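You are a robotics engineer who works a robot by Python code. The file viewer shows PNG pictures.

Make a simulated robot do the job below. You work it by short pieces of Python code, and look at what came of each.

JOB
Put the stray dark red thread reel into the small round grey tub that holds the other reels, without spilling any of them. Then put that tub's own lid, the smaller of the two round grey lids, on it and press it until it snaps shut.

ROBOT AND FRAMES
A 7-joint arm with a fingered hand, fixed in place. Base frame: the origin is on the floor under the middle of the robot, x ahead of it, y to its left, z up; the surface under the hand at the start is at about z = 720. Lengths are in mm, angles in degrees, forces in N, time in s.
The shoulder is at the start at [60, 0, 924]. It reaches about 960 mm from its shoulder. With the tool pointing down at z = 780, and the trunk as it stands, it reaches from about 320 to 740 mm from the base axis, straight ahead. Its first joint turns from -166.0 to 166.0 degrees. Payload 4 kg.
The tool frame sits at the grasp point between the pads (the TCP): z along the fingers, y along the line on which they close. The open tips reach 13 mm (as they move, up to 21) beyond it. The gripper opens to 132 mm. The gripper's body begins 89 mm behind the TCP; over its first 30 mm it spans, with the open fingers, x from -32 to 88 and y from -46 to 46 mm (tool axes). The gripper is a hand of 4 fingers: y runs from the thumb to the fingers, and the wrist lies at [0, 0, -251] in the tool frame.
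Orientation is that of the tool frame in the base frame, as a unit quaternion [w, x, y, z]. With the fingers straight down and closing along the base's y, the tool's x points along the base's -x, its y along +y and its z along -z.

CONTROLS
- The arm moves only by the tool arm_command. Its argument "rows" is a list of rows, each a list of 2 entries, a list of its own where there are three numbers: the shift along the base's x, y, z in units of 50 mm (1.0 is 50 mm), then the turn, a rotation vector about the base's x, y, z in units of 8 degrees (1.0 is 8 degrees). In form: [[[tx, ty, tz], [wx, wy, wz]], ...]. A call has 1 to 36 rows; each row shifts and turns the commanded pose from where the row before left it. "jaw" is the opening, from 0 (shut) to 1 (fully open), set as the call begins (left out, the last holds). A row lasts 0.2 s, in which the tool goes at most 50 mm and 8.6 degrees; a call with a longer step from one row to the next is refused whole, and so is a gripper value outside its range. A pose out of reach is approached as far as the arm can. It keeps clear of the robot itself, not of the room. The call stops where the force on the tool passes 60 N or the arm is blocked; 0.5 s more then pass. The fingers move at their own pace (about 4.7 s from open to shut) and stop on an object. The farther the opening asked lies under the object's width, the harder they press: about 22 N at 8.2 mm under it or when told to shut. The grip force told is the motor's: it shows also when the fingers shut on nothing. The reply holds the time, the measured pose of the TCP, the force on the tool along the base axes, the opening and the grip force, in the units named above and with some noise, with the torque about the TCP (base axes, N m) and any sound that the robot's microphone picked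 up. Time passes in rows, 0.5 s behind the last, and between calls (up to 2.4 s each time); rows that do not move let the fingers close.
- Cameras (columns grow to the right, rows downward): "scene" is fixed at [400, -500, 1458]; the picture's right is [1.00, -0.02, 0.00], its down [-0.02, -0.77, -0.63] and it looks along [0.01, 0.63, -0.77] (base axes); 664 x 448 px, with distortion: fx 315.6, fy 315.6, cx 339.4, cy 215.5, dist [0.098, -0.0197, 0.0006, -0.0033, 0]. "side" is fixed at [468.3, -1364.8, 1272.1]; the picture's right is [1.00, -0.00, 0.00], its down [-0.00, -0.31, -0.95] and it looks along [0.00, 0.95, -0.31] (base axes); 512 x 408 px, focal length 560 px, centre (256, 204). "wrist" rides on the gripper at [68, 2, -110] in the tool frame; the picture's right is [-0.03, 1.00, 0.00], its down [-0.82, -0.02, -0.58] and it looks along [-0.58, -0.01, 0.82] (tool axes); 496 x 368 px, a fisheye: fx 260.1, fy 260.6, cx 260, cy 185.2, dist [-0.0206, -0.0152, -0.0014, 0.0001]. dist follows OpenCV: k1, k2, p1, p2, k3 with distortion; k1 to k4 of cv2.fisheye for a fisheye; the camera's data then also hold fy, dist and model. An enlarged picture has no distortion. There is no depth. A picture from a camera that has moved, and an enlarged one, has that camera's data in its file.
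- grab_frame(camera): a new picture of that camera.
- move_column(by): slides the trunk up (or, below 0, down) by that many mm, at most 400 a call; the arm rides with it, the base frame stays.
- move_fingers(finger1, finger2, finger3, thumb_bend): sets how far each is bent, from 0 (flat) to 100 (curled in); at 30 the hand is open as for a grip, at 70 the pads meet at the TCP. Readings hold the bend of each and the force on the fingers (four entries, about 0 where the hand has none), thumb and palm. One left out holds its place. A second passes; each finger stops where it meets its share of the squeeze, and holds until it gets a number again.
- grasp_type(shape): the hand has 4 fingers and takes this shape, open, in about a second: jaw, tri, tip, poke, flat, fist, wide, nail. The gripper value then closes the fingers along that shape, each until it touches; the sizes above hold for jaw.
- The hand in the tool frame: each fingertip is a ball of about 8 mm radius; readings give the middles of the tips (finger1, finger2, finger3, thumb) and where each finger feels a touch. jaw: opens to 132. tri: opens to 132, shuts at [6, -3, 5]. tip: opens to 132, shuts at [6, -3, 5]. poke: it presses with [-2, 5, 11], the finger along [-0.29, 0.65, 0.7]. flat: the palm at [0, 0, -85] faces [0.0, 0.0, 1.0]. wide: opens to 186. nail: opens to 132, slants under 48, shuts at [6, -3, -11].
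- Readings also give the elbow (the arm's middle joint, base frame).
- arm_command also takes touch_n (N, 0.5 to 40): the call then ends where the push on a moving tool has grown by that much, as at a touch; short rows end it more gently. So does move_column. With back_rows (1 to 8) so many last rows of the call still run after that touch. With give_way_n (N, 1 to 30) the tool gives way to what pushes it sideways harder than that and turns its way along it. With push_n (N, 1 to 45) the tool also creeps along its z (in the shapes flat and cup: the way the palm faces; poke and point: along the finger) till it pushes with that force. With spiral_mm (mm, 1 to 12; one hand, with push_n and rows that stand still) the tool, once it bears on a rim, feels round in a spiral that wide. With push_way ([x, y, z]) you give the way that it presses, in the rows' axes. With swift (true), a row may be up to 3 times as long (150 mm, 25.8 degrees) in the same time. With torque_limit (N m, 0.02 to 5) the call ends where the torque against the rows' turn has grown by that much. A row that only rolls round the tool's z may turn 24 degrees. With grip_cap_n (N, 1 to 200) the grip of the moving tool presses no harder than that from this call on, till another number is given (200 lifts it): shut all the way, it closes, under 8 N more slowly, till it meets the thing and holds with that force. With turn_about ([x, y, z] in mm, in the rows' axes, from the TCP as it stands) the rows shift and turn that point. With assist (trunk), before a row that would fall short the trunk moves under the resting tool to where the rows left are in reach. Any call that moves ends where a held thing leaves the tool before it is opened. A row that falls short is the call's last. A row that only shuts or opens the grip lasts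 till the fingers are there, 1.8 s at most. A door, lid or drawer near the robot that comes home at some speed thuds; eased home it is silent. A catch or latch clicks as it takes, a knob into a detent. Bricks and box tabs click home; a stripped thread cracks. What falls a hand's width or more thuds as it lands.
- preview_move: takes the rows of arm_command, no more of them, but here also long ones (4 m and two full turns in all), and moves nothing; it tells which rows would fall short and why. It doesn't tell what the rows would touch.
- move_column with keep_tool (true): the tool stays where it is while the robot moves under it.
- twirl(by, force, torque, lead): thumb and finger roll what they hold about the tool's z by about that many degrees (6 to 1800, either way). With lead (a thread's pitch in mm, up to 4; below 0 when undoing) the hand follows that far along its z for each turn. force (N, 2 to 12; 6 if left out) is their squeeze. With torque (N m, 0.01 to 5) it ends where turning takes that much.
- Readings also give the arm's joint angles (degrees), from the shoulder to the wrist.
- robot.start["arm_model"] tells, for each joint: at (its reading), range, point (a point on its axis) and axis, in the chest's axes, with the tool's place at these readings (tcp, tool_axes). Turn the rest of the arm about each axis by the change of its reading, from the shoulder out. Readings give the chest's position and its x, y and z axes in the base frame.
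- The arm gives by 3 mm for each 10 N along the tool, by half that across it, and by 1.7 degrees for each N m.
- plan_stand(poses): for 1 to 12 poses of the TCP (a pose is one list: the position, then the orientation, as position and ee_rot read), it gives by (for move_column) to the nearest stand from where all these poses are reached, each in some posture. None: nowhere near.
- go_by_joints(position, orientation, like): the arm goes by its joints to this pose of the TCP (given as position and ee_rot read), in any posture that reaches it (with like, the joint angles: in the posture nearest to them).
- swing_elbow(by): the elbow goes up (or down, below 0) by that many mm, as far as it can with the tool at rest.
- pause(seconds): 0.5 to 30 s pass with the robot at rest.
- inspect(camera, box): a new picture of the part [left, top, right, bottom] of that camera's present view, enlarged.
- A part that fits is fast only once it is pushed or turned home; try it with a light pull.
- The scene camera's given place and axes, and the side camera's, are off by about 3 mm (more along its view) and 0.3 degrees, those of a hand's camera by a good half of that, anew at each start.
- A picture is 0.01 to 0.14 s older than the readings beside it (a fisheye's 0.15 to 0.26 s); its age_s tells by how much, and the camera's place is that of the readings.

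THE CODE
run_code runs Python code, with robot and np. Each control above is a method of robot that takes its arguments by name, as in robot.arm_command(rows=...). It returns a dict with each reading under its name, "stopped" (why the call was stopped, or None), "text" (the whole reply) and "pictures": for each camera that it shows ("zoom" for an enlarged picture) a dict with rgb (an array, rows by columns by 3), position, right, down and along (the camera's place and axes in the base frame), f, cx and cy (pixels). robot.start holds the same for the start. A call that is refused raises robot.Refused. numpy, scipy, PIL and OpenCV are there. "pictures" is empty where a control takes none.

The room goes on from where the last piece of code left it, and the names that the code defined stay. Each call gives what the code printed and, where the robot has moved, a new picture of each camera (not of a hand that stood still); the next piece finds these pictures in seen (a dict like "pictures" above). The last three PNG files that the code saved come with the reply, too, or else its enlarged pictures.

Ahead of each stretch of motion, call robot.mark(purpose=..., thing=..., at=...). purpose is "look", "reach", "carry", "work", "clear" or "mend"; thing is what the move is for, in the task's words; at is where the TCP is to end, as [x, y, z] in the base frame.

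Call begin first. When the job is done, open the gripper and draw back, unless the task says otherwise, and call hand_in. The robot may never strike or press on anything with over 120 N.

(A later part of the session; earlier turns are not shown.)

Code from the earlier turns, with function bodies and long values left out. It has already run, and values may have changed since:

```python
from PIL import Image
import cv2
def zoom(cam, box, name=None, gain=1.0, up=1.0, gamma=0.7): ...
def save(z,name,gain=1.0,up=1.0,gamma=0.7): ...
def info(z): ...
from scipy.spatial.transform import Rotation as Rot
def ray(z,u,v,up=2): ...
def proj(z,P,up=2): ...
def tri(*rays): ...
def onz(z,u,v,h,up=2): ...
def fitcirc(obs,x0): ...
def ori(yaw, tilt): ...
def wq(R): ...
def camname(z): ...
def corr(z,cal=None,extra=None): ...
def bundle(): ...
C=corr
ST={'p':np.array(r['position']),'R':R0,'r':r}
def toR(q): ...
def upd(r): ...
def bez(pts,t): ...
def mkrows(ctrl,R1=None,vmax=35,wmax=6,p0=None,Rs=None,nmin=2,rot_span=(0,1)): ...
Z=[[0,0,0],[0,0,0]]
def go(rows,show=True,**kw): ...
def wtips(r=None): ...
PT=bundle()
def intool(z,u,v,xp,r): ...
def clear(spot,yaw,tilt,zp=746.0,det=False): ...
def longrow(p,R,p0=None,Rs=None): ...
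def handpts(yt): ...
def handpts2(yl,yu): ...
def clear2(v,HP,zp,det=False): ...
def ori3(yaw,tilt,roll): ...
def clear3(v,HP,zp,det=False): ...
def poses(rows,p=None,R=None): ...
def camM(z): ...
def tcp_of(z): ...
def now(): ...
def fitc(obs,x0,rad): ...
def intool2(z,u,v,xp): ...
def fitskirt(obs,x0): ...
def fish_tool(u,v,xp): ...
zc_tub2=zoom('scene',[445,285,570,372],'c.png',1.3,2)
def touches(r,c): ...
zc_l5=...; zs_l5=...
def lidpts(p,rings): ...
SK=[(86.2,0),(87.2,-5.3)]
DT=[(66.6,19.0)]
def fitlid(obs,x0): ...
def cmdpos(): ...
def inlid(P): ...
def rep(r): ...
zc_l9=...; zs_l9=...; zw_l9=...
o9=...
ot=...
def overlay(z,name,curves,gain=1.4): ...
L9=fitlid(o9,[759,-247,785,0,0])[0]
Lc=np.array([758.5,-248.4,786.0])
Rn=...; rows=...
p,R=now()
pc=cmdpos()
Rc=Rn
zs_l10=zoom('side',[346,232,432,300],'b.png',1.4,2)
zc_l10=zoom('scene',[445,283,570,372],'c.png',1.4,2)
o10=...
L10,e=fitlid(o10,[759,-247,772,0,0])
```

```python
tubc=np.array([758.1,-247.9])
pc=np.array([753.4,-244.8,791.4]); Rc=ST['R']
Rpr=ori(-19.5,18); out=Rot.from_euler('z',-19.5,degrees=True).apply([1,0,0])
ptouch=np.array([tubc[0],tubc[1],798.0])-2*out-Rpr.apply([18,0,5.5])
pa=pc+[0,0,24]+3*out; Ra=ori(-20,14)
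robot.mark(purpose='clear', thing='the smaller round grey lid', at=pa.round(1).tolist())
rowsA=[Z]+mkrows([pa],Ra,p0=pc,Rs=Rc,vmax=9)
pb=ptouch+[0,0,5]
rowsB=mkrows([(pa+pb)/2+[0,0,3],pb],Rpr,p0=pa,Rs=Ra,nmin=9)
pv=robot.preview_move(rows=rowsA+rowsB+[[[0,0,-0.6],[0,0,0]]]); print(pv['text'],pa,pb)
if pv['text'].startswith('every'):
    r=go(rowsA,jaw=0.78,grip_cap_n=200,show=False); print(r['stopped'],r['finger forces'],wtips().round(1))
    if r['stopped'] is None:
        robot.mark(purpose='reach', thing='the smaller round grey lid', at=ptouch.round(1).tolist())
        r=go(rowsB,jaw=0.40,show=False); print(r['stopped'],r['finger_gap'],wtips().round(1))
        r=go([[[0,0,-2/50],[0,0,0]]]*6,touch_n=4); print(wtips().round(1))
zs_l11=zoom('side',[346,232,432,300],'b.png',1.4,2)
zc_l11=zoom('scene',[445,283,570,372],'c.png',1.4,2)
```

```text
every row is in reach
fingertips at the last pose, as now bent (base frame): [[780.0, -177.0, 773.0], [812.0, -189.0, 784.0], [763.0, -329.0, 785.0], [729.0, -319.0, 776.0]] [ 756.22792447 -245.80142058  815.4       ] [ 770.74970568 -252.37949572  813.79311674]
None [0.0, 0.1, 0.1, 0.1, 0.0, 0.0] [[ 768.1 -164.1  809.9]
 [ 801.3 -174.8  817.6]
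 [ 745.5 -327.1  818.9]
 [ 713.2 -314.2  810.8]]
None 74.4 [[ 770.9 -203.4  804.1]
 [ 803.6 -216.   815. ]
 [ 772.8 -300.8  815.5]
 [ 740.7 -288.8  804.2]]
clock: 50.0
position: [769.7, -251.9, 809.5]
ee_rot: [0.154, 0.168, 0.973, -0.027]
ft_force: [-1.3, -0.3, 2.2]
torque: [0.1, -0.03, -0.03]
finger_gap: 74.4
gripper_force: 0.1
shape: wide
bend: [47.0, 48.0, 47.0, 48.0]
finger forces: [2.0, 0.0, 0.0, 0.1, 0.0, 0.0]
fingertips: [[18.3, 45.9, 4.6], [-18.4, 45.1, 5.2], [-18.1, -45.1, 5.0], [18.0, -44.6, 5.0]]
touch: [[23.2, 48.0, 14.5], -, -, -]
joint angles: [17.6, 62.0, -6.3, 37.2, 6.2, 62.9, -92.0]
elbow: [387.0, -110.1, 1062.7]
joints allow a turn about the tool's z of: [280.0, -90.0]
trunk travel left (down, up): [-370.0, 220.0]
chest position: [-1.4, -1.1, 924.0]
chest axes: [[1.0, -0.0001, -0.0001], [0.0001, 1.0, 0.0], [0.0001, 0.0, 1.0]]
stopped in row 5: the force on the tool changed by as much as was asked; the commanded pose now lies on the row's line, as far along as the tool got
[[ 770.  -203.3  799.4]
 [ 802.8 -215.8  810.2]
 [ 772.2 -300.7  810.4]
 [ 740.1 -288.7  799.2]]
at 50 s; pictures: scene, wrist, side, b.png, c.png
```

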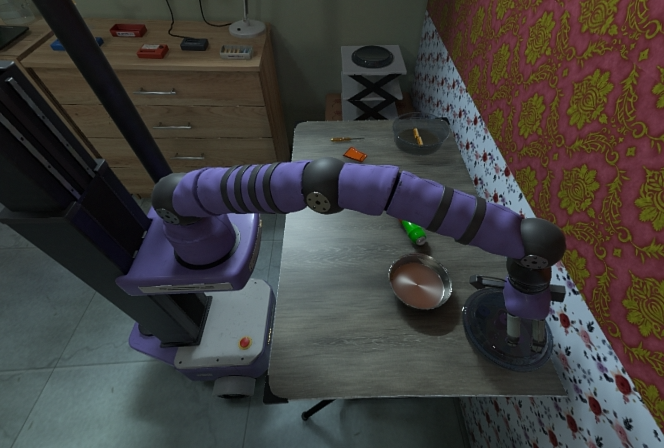

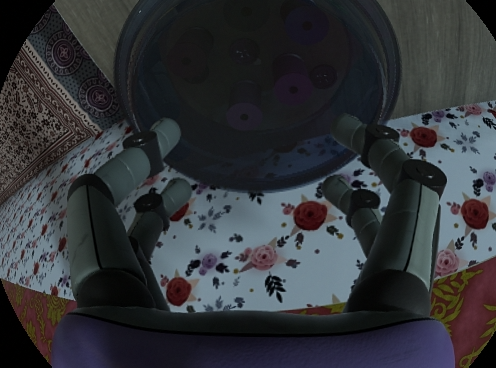

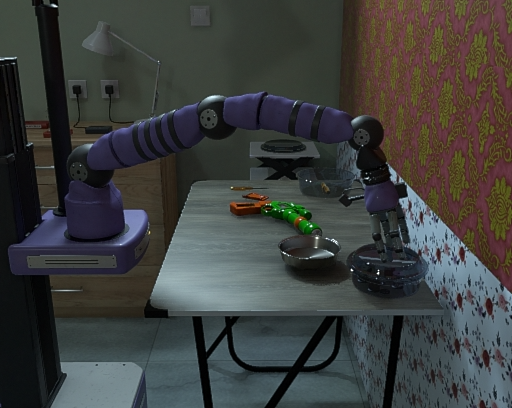

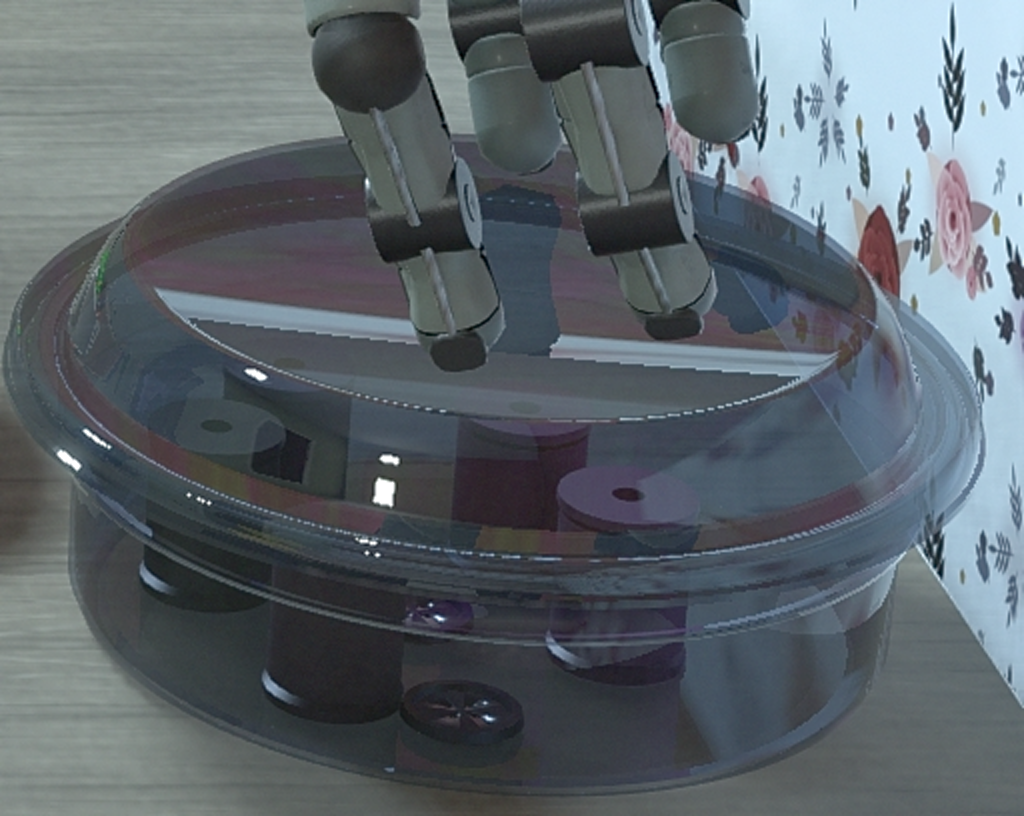

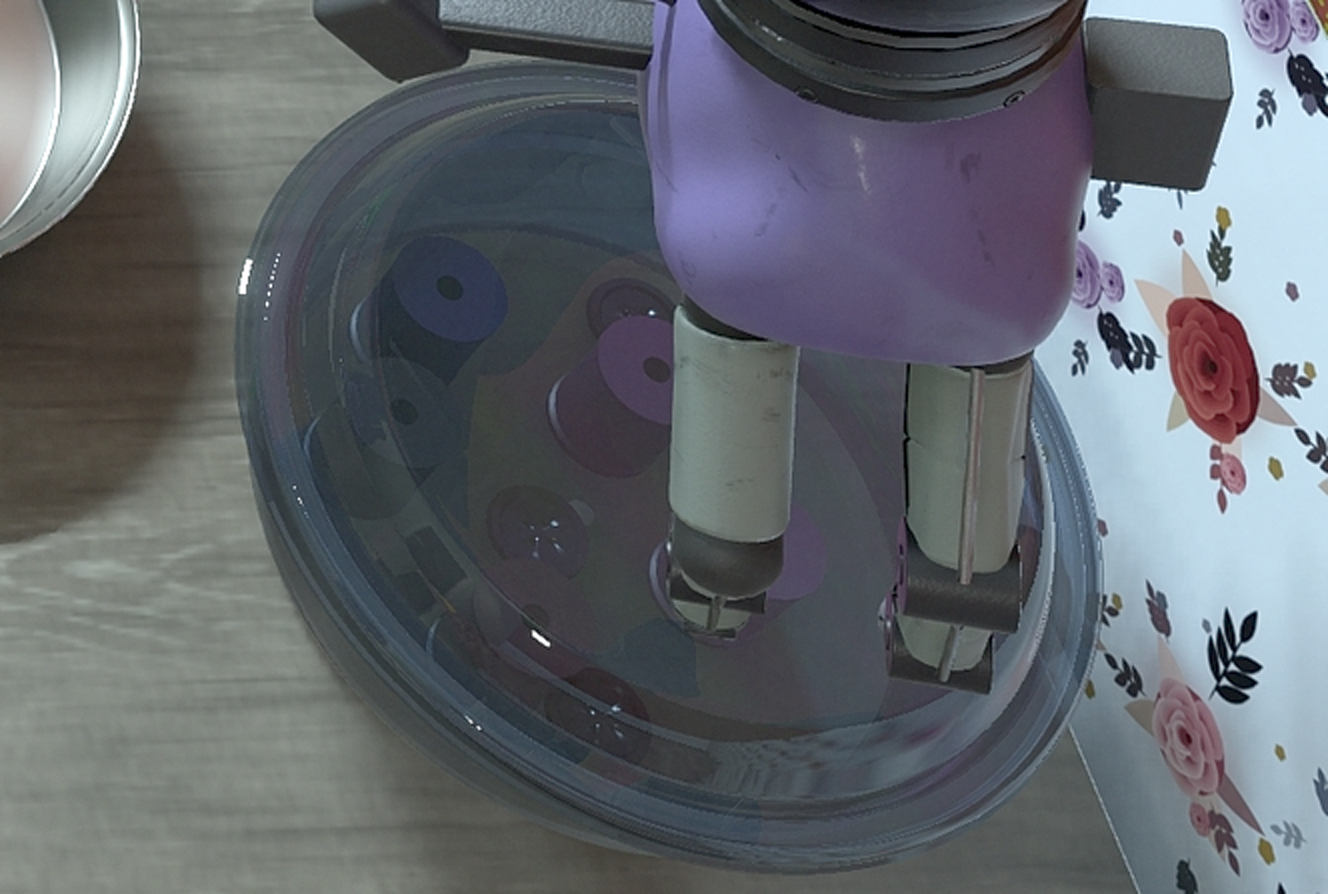

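```python
robot.mark(purpose='work', thing='the smaller round grey lid', at=(ptouch-[0,0,3]).round(1).tolist())
r=go([[[0,0,-1.5/50],[0,0,0]]]*12,touch_n=30); print(wtips().round(1)); print([k for k in r])
zs_l12=zoom('side',[346,232,432,300],'b.png',1.4,2)
```

```text
clock: 52.6
position: [771.5, -251.8, 808.4]
ee_rot: [0.158, 0.169, 0.973, -0.025]
ft_force: [0.9, -0.7, 26.7]
torque: [0.47, 0.27, 0.05]
finger_gap: 74.4
gripper_force: 0.0
shape: wide
bend: [48.0, 48.0, 47.0, 48.0]
finger forces: [17.8, 0.1, 0.0, 0.0, 8.9, 0.0]
fingertips: [[18.3, 45.9, 4.6], [-18.4, 45.1, 5.2], [-18.1, -45.1, 5.0], [18.0, -44.6, 5.0]]
touch: [[23.0, 47.5, 14.0], -, -, [23.3, -49.9, 13.2]]
joint angles: [17.7, 62.0, -6.0, 38.0, 6.4, 61.8, -92.1]
elbow: [385.9, -111.7, 1065.5]
joints allow a turn about the tool's z of: [280.0, -90.0]
trunk travel left (down, up): [-370.0, 220.0]
chest position: [-1.7, 0.4, 924.9]
chest axes: [[1.0, -0.0001, 0.0017], [0.0001, 1.0, -0.0005], [-0.0017, 0.0005, 1.0]]
heard: snap
[[ 772.  -203.2  798.5]
 [ 804.7 -215.8  809.5]
 [ 774.  -300.6  809.2]
 [ 741.9 -288.5  797.8]]
['stopped', 'text', 'clock', 'position', 'ee_rot', 'ft_force', 'torque', 'finger_gap', 'gripper_force', 'shape', 'bend', 'finger forces', 'fingertips', 'touch', 'joint angles', 'elbow', "joints allow a turn about the tool's z of", 'trunk travel left (down, up)', 'chest position', 'chest axes', 'heard', 'pictures']
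at 53 s; pictures: scene, wrist, side, b.png
```

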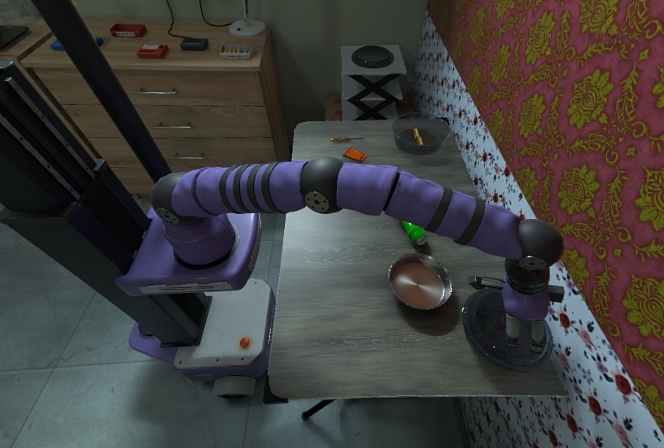

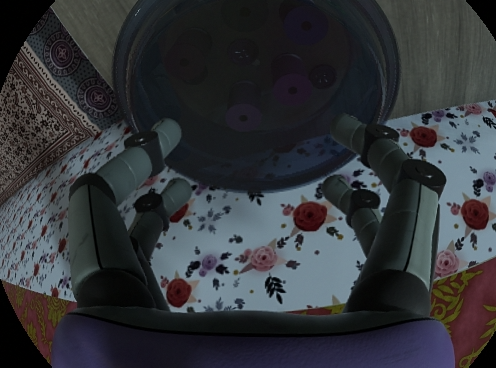

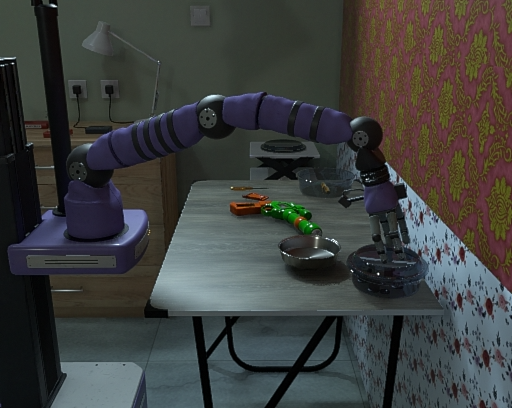

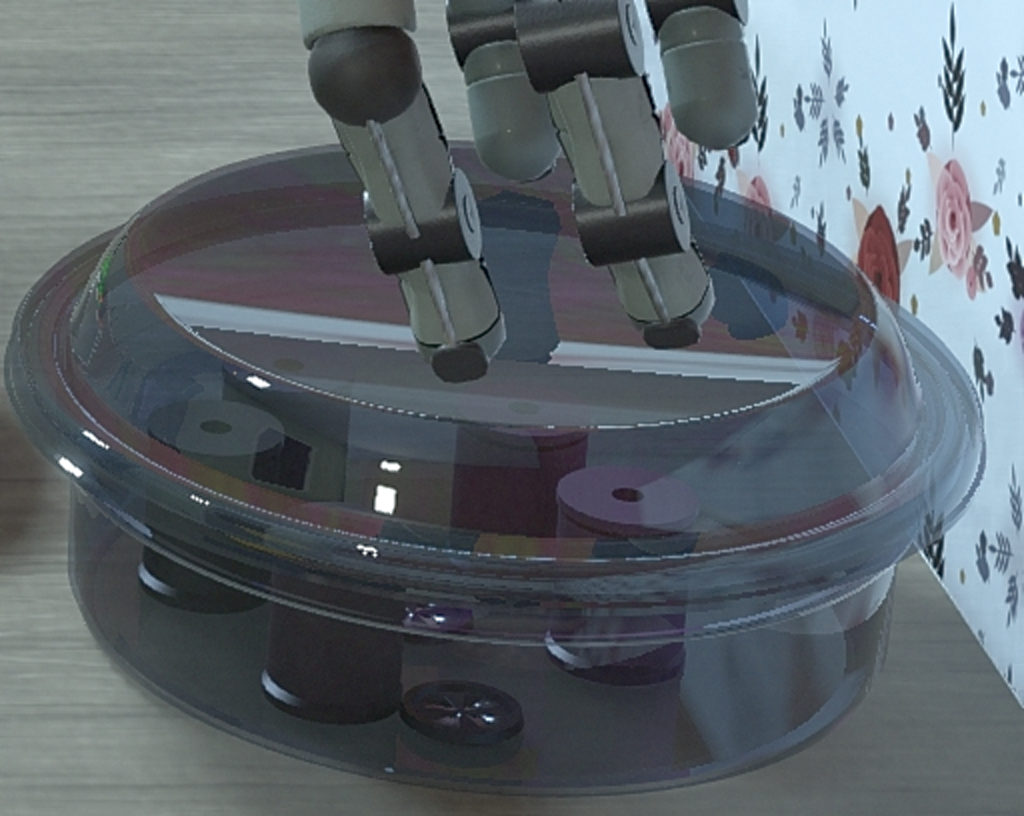

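```python
r=go([[[0,0,-2/50],[0,0,0]]]*3,touch_n=10,show=False); print(r['position'],r['ft_force'],r['finger forces'],r.get('heard'),r['stopped'])
zs_l13=zoom('side',[346,232,432,300])
r=go([[[0,0,dz/50],[0,0,0]] for dz in (4,7,8,8,6,3)]); print(wtips().round(1))
zs_l14=zoom('side',[346,232,432,300],'b.png',1.4,2)
def shift(za,zb,u,v,w=30):
    a=cv2.cvtColor(za['rgb'],cv2.COLOR_RGB2GRAY); b=cv2.cvtColor(zb['rgb'],cv2.COLOR_RGB2GRAY)
    a=cv2.resize(a,None,fx=4,fy=4,interpolation=cv2.INTER_CUBIC); b=cv2.resize(b,None,fx=4,fy=4,interpolation=cv2.INTER_CUBIC)
    u*=2;v*=2;m=24
    res=cv2.matchTemplate(b[v-w-m:v+w+m,u-w:u+w],a[v-w:v+w,u-w:u+w],cv2.TM_CCOEFF_NORMED)
    return round((res.argmax()-m)/2/5.65/0.91,2)
for nm,zb in (('27N',zs_l12),('35N',zs_l13),('released',zs_l14)):
    print(nm,{k:shift(zs_l11,zb,*uv) for k,uv in {'left brim':(50,265),'back dome':(280,145),'right dome':(800,365),'front dome':(650,419),'glint':(384,492)}.items()})
```

```text
[771.5, -251.8, 808.1] [1.6, -1.6, 33.7] [21.6, 0.0, 0.0, 0.0, 12.2, 0.0] None None
clock: 55.8
position: [771.3, -252.4, 820.7]
ee_rot: [0.155, 0.168, 0.973, -0.028]
ft_force: [0.2, 0.5, -0.3]
torque: [0.02, 0.0, -0.02]
finger_gap: 74.2
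gripper_force: 0.1
shape: wide
bend: [48.0, 48.0, 47.0, 48.0]
finger forces: [0.1, 0.0, 0.0, 0.0, 0.0, 0.0]
fingertips: [[18.3, 45.9, 4.6], [-18.4, 45.1, 5.2], [-18.1, -45.1, 5.0], [18.0, -44.6, 5.0]]
joint angles: [17.6, 61.6, -6.1, 36.3, 5.7, 64.2, -91.7]
elbow: [386.2, -109.2, 1069.7]
joints allow a turn about the tool's z of: [270.0, -90.0]
trunk travel left (down, up): [-370.0, 220.0]
chest position: [-0.2, 0.6, 925.0]
chest axes: [[1.0, -0.0001, -0.0002], [0.0001, 1.0, 0.0], [0.0002, 0.0, 1.0]]
[[ 771.7 -203.8  810.5]
 [ 804.4 -216.3  821.4]
 [ 773.8 -301.2  821.7]
 [ 741.7 -289.2  810.5]]
27N {'left brim': np.float64(1.56), 'back dome': np.float64(1.46), 'right dome': np.float64(1.36), 'front dome': np.float64(1.36), 'glint': np.float64(1.46)}
35N {'left brim': np.float64(1.46), 'back dome': np.float64(1.46), 'right dome': np.float64(1.36), 'front dome': np.float64(1.46), 'glint': np.float64(1.56)}
released {'left brim': np.float64(0.97), 'back dome': np.float64(1.07), 'right dome': np.float64(1.17), 'front dome': np.float64(1.17), 'glint': np.float64(1.46)}
at 56 s; pictures: scene, wrist, side, b.png
```

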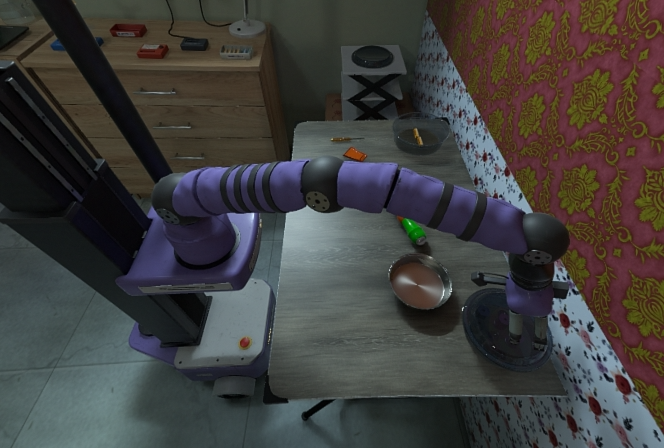

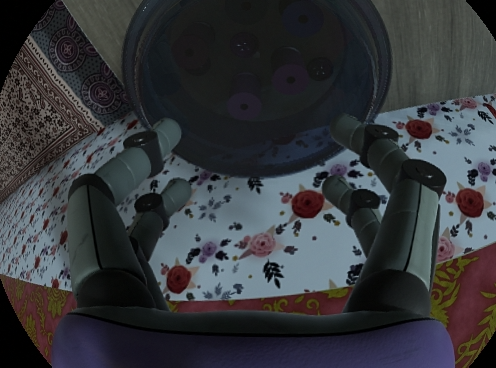

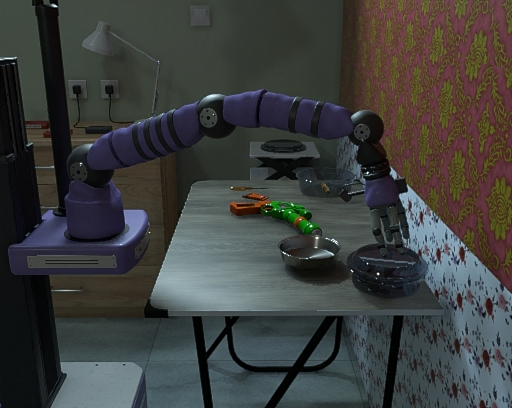

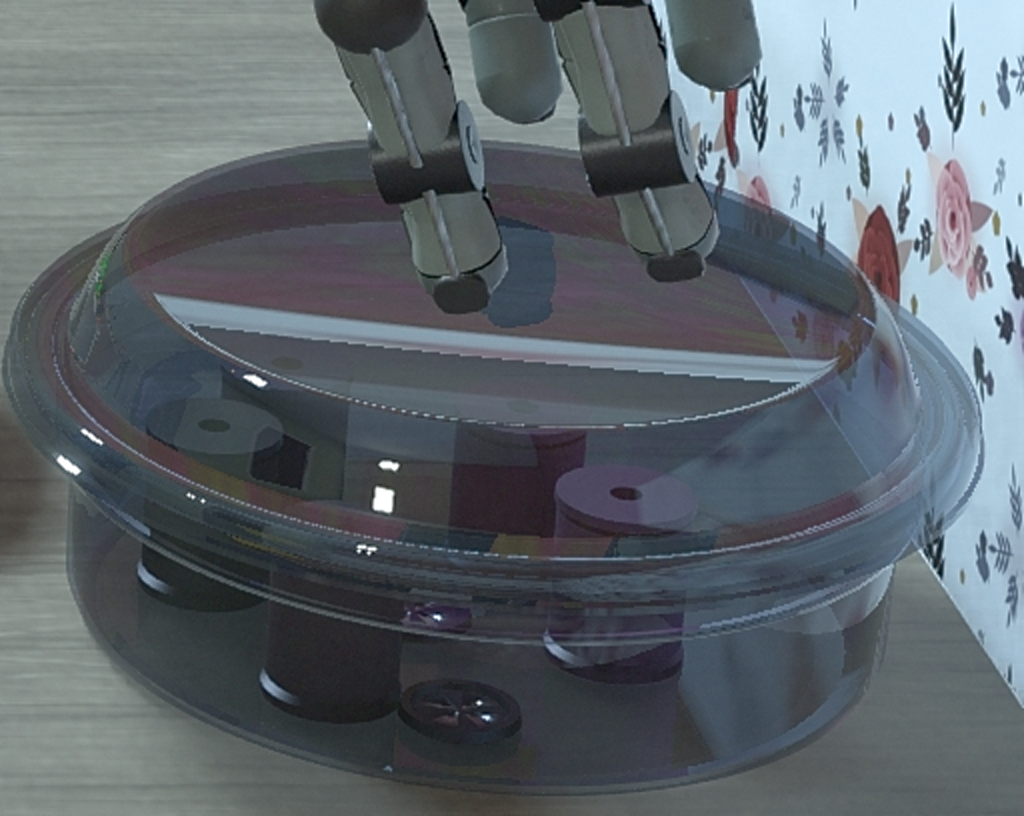

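```python
pe=np.array([620,-215,930.0])
robot.mark(purpose='clear', thing='the smaller round grey lid', at=pe.tolist())
rows=mkrows([ST['p']+[-18,6,55],pe],ori(-15,12),vmax=30)
pv=robot.preview_move(rows=rows); print(pv['text'])
if pv['text'].startswith('every'): r=go(rows,jaw=1.0)
zs_e=zoom('side',[346,232,432,300],'a.png',1.4,2)
zc_e=zoom('scene',[445,283,570,372],'b.png',1.6,2)
zw_e=zoom('wrist',[170,40,340,200],'c.png',1.8,2)
```

```text
every row is in reach
fingertips at the last pose, as now bent (base frame): [[615.0, -167.0, 922.0], [649.0, -176.0, 930.0], [626.0, -263.0, 930.0], [592.0, -254.0, 922.0]]
clock: 58.2
position: [619.5, -213.0, 929.5]
ee_rot: [0.104, 0.129, 0.986, -0.014]
ft_force: [0.5, -0.8, -1.0]
torque: [-0.01, 0.0, 0.01]
finger_gap: 185.9
gripper_force: 0.0
shape: wide
bend: [2.0, 1.0, 1.0, 0.0]
finger forces: [0.0, 0.0, 0.0, 0.0, 0.0, 0.0]
fingertips: [[17.7, 101.9, -13.5], [-17.9, 102.0, -12.9], [-17.5, -102.6, -13.6], [17.6, -101.2, -13.1]]
joint angles: [18.8, 30.1, -4.3, 75.0, 4.1, 63.0, -98.8]
elbow: [263.8, -69.9, 1226.4]
joints allow a turn about the tool's z of: [300.0, -80.0]
trunk travel left (down, up): [-370.0, 220.0]
chest position: [-0.2, 0.6, 925.0]
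chest axes: [[1.0, -0.0001, -0.0003], [0.0001, 1.0, 0.0], [0.0003, 0.0, 1.0]]
at 58 s; pictures: scene, wrist, side, a.png, b.png, c.png
```

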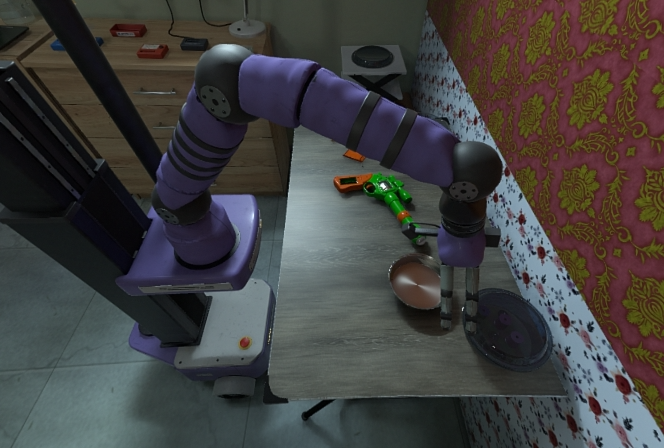

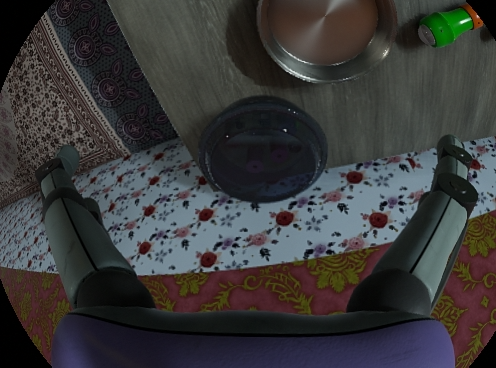

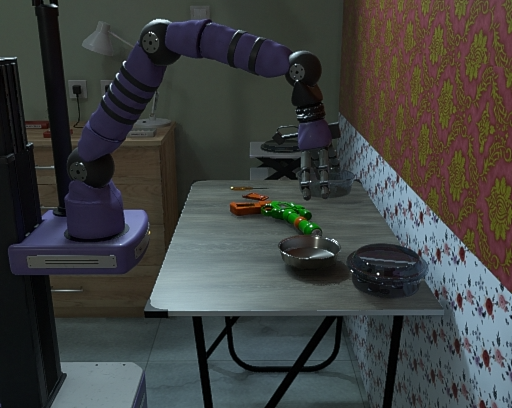

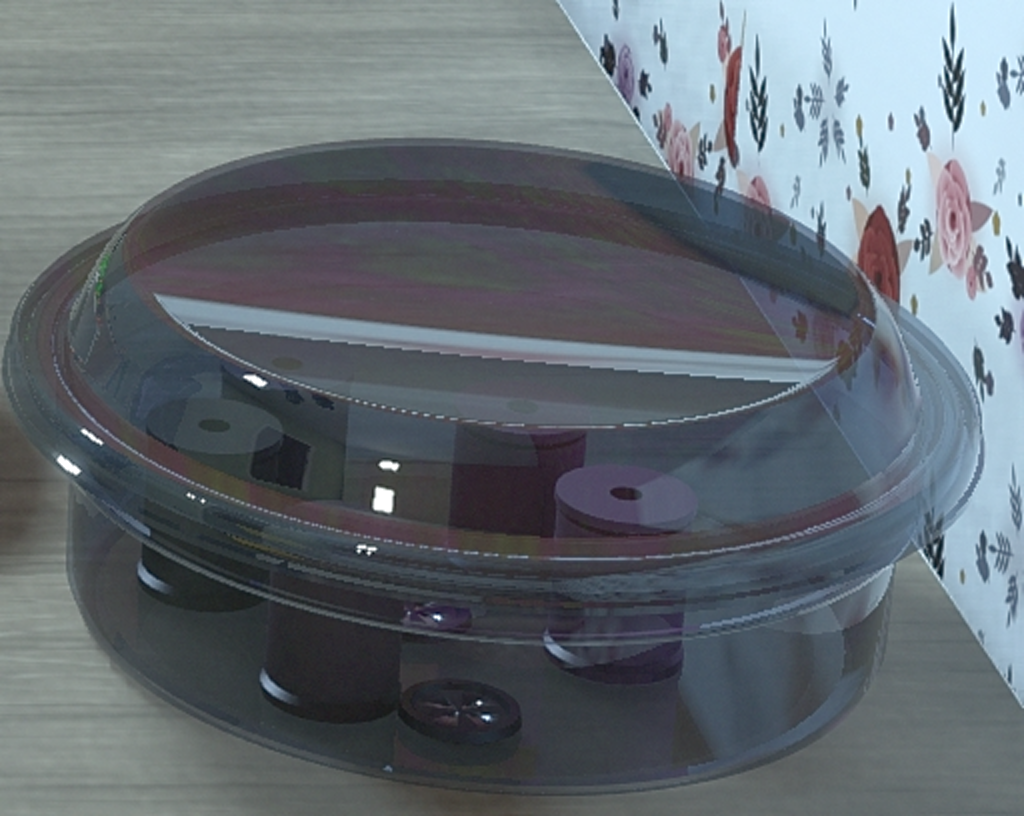

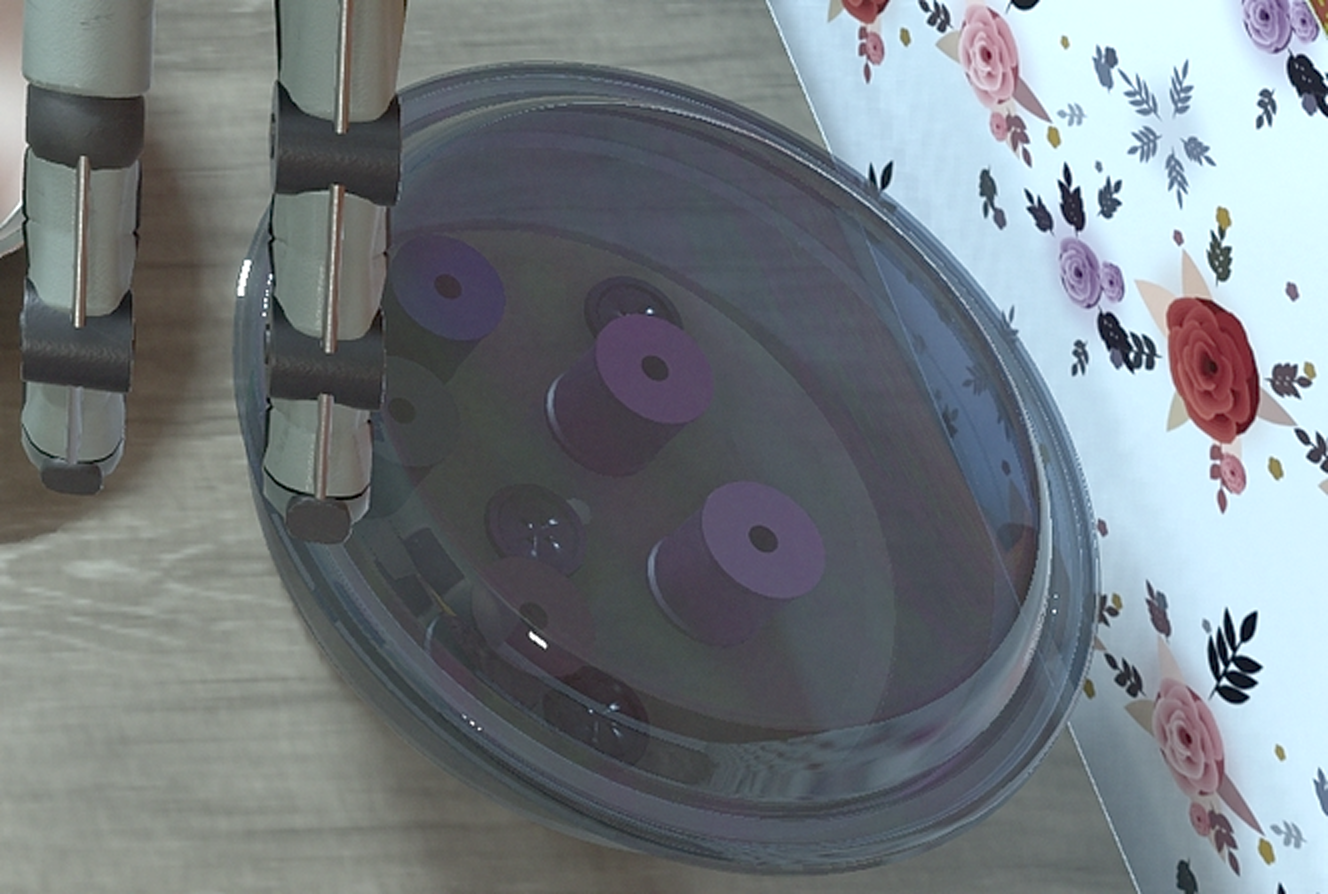

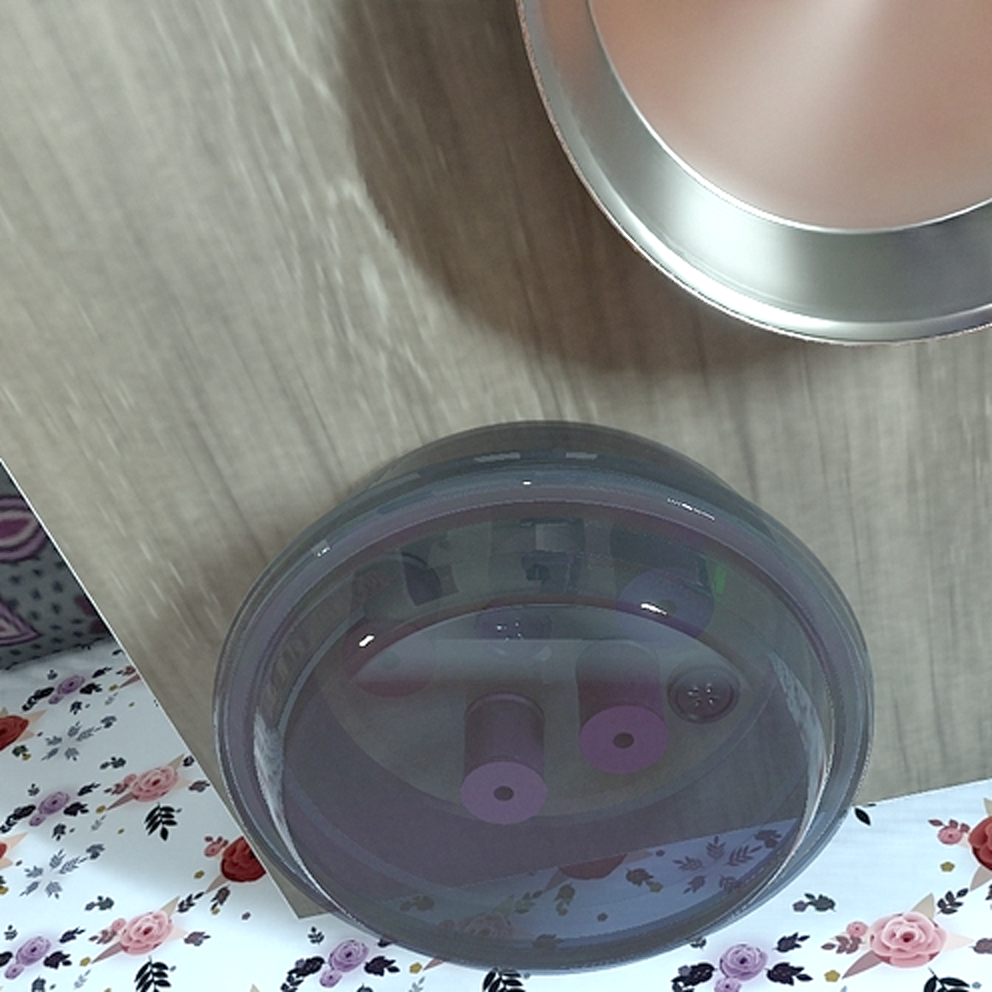

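Request:
hand_in()

```text
Handed in.
```

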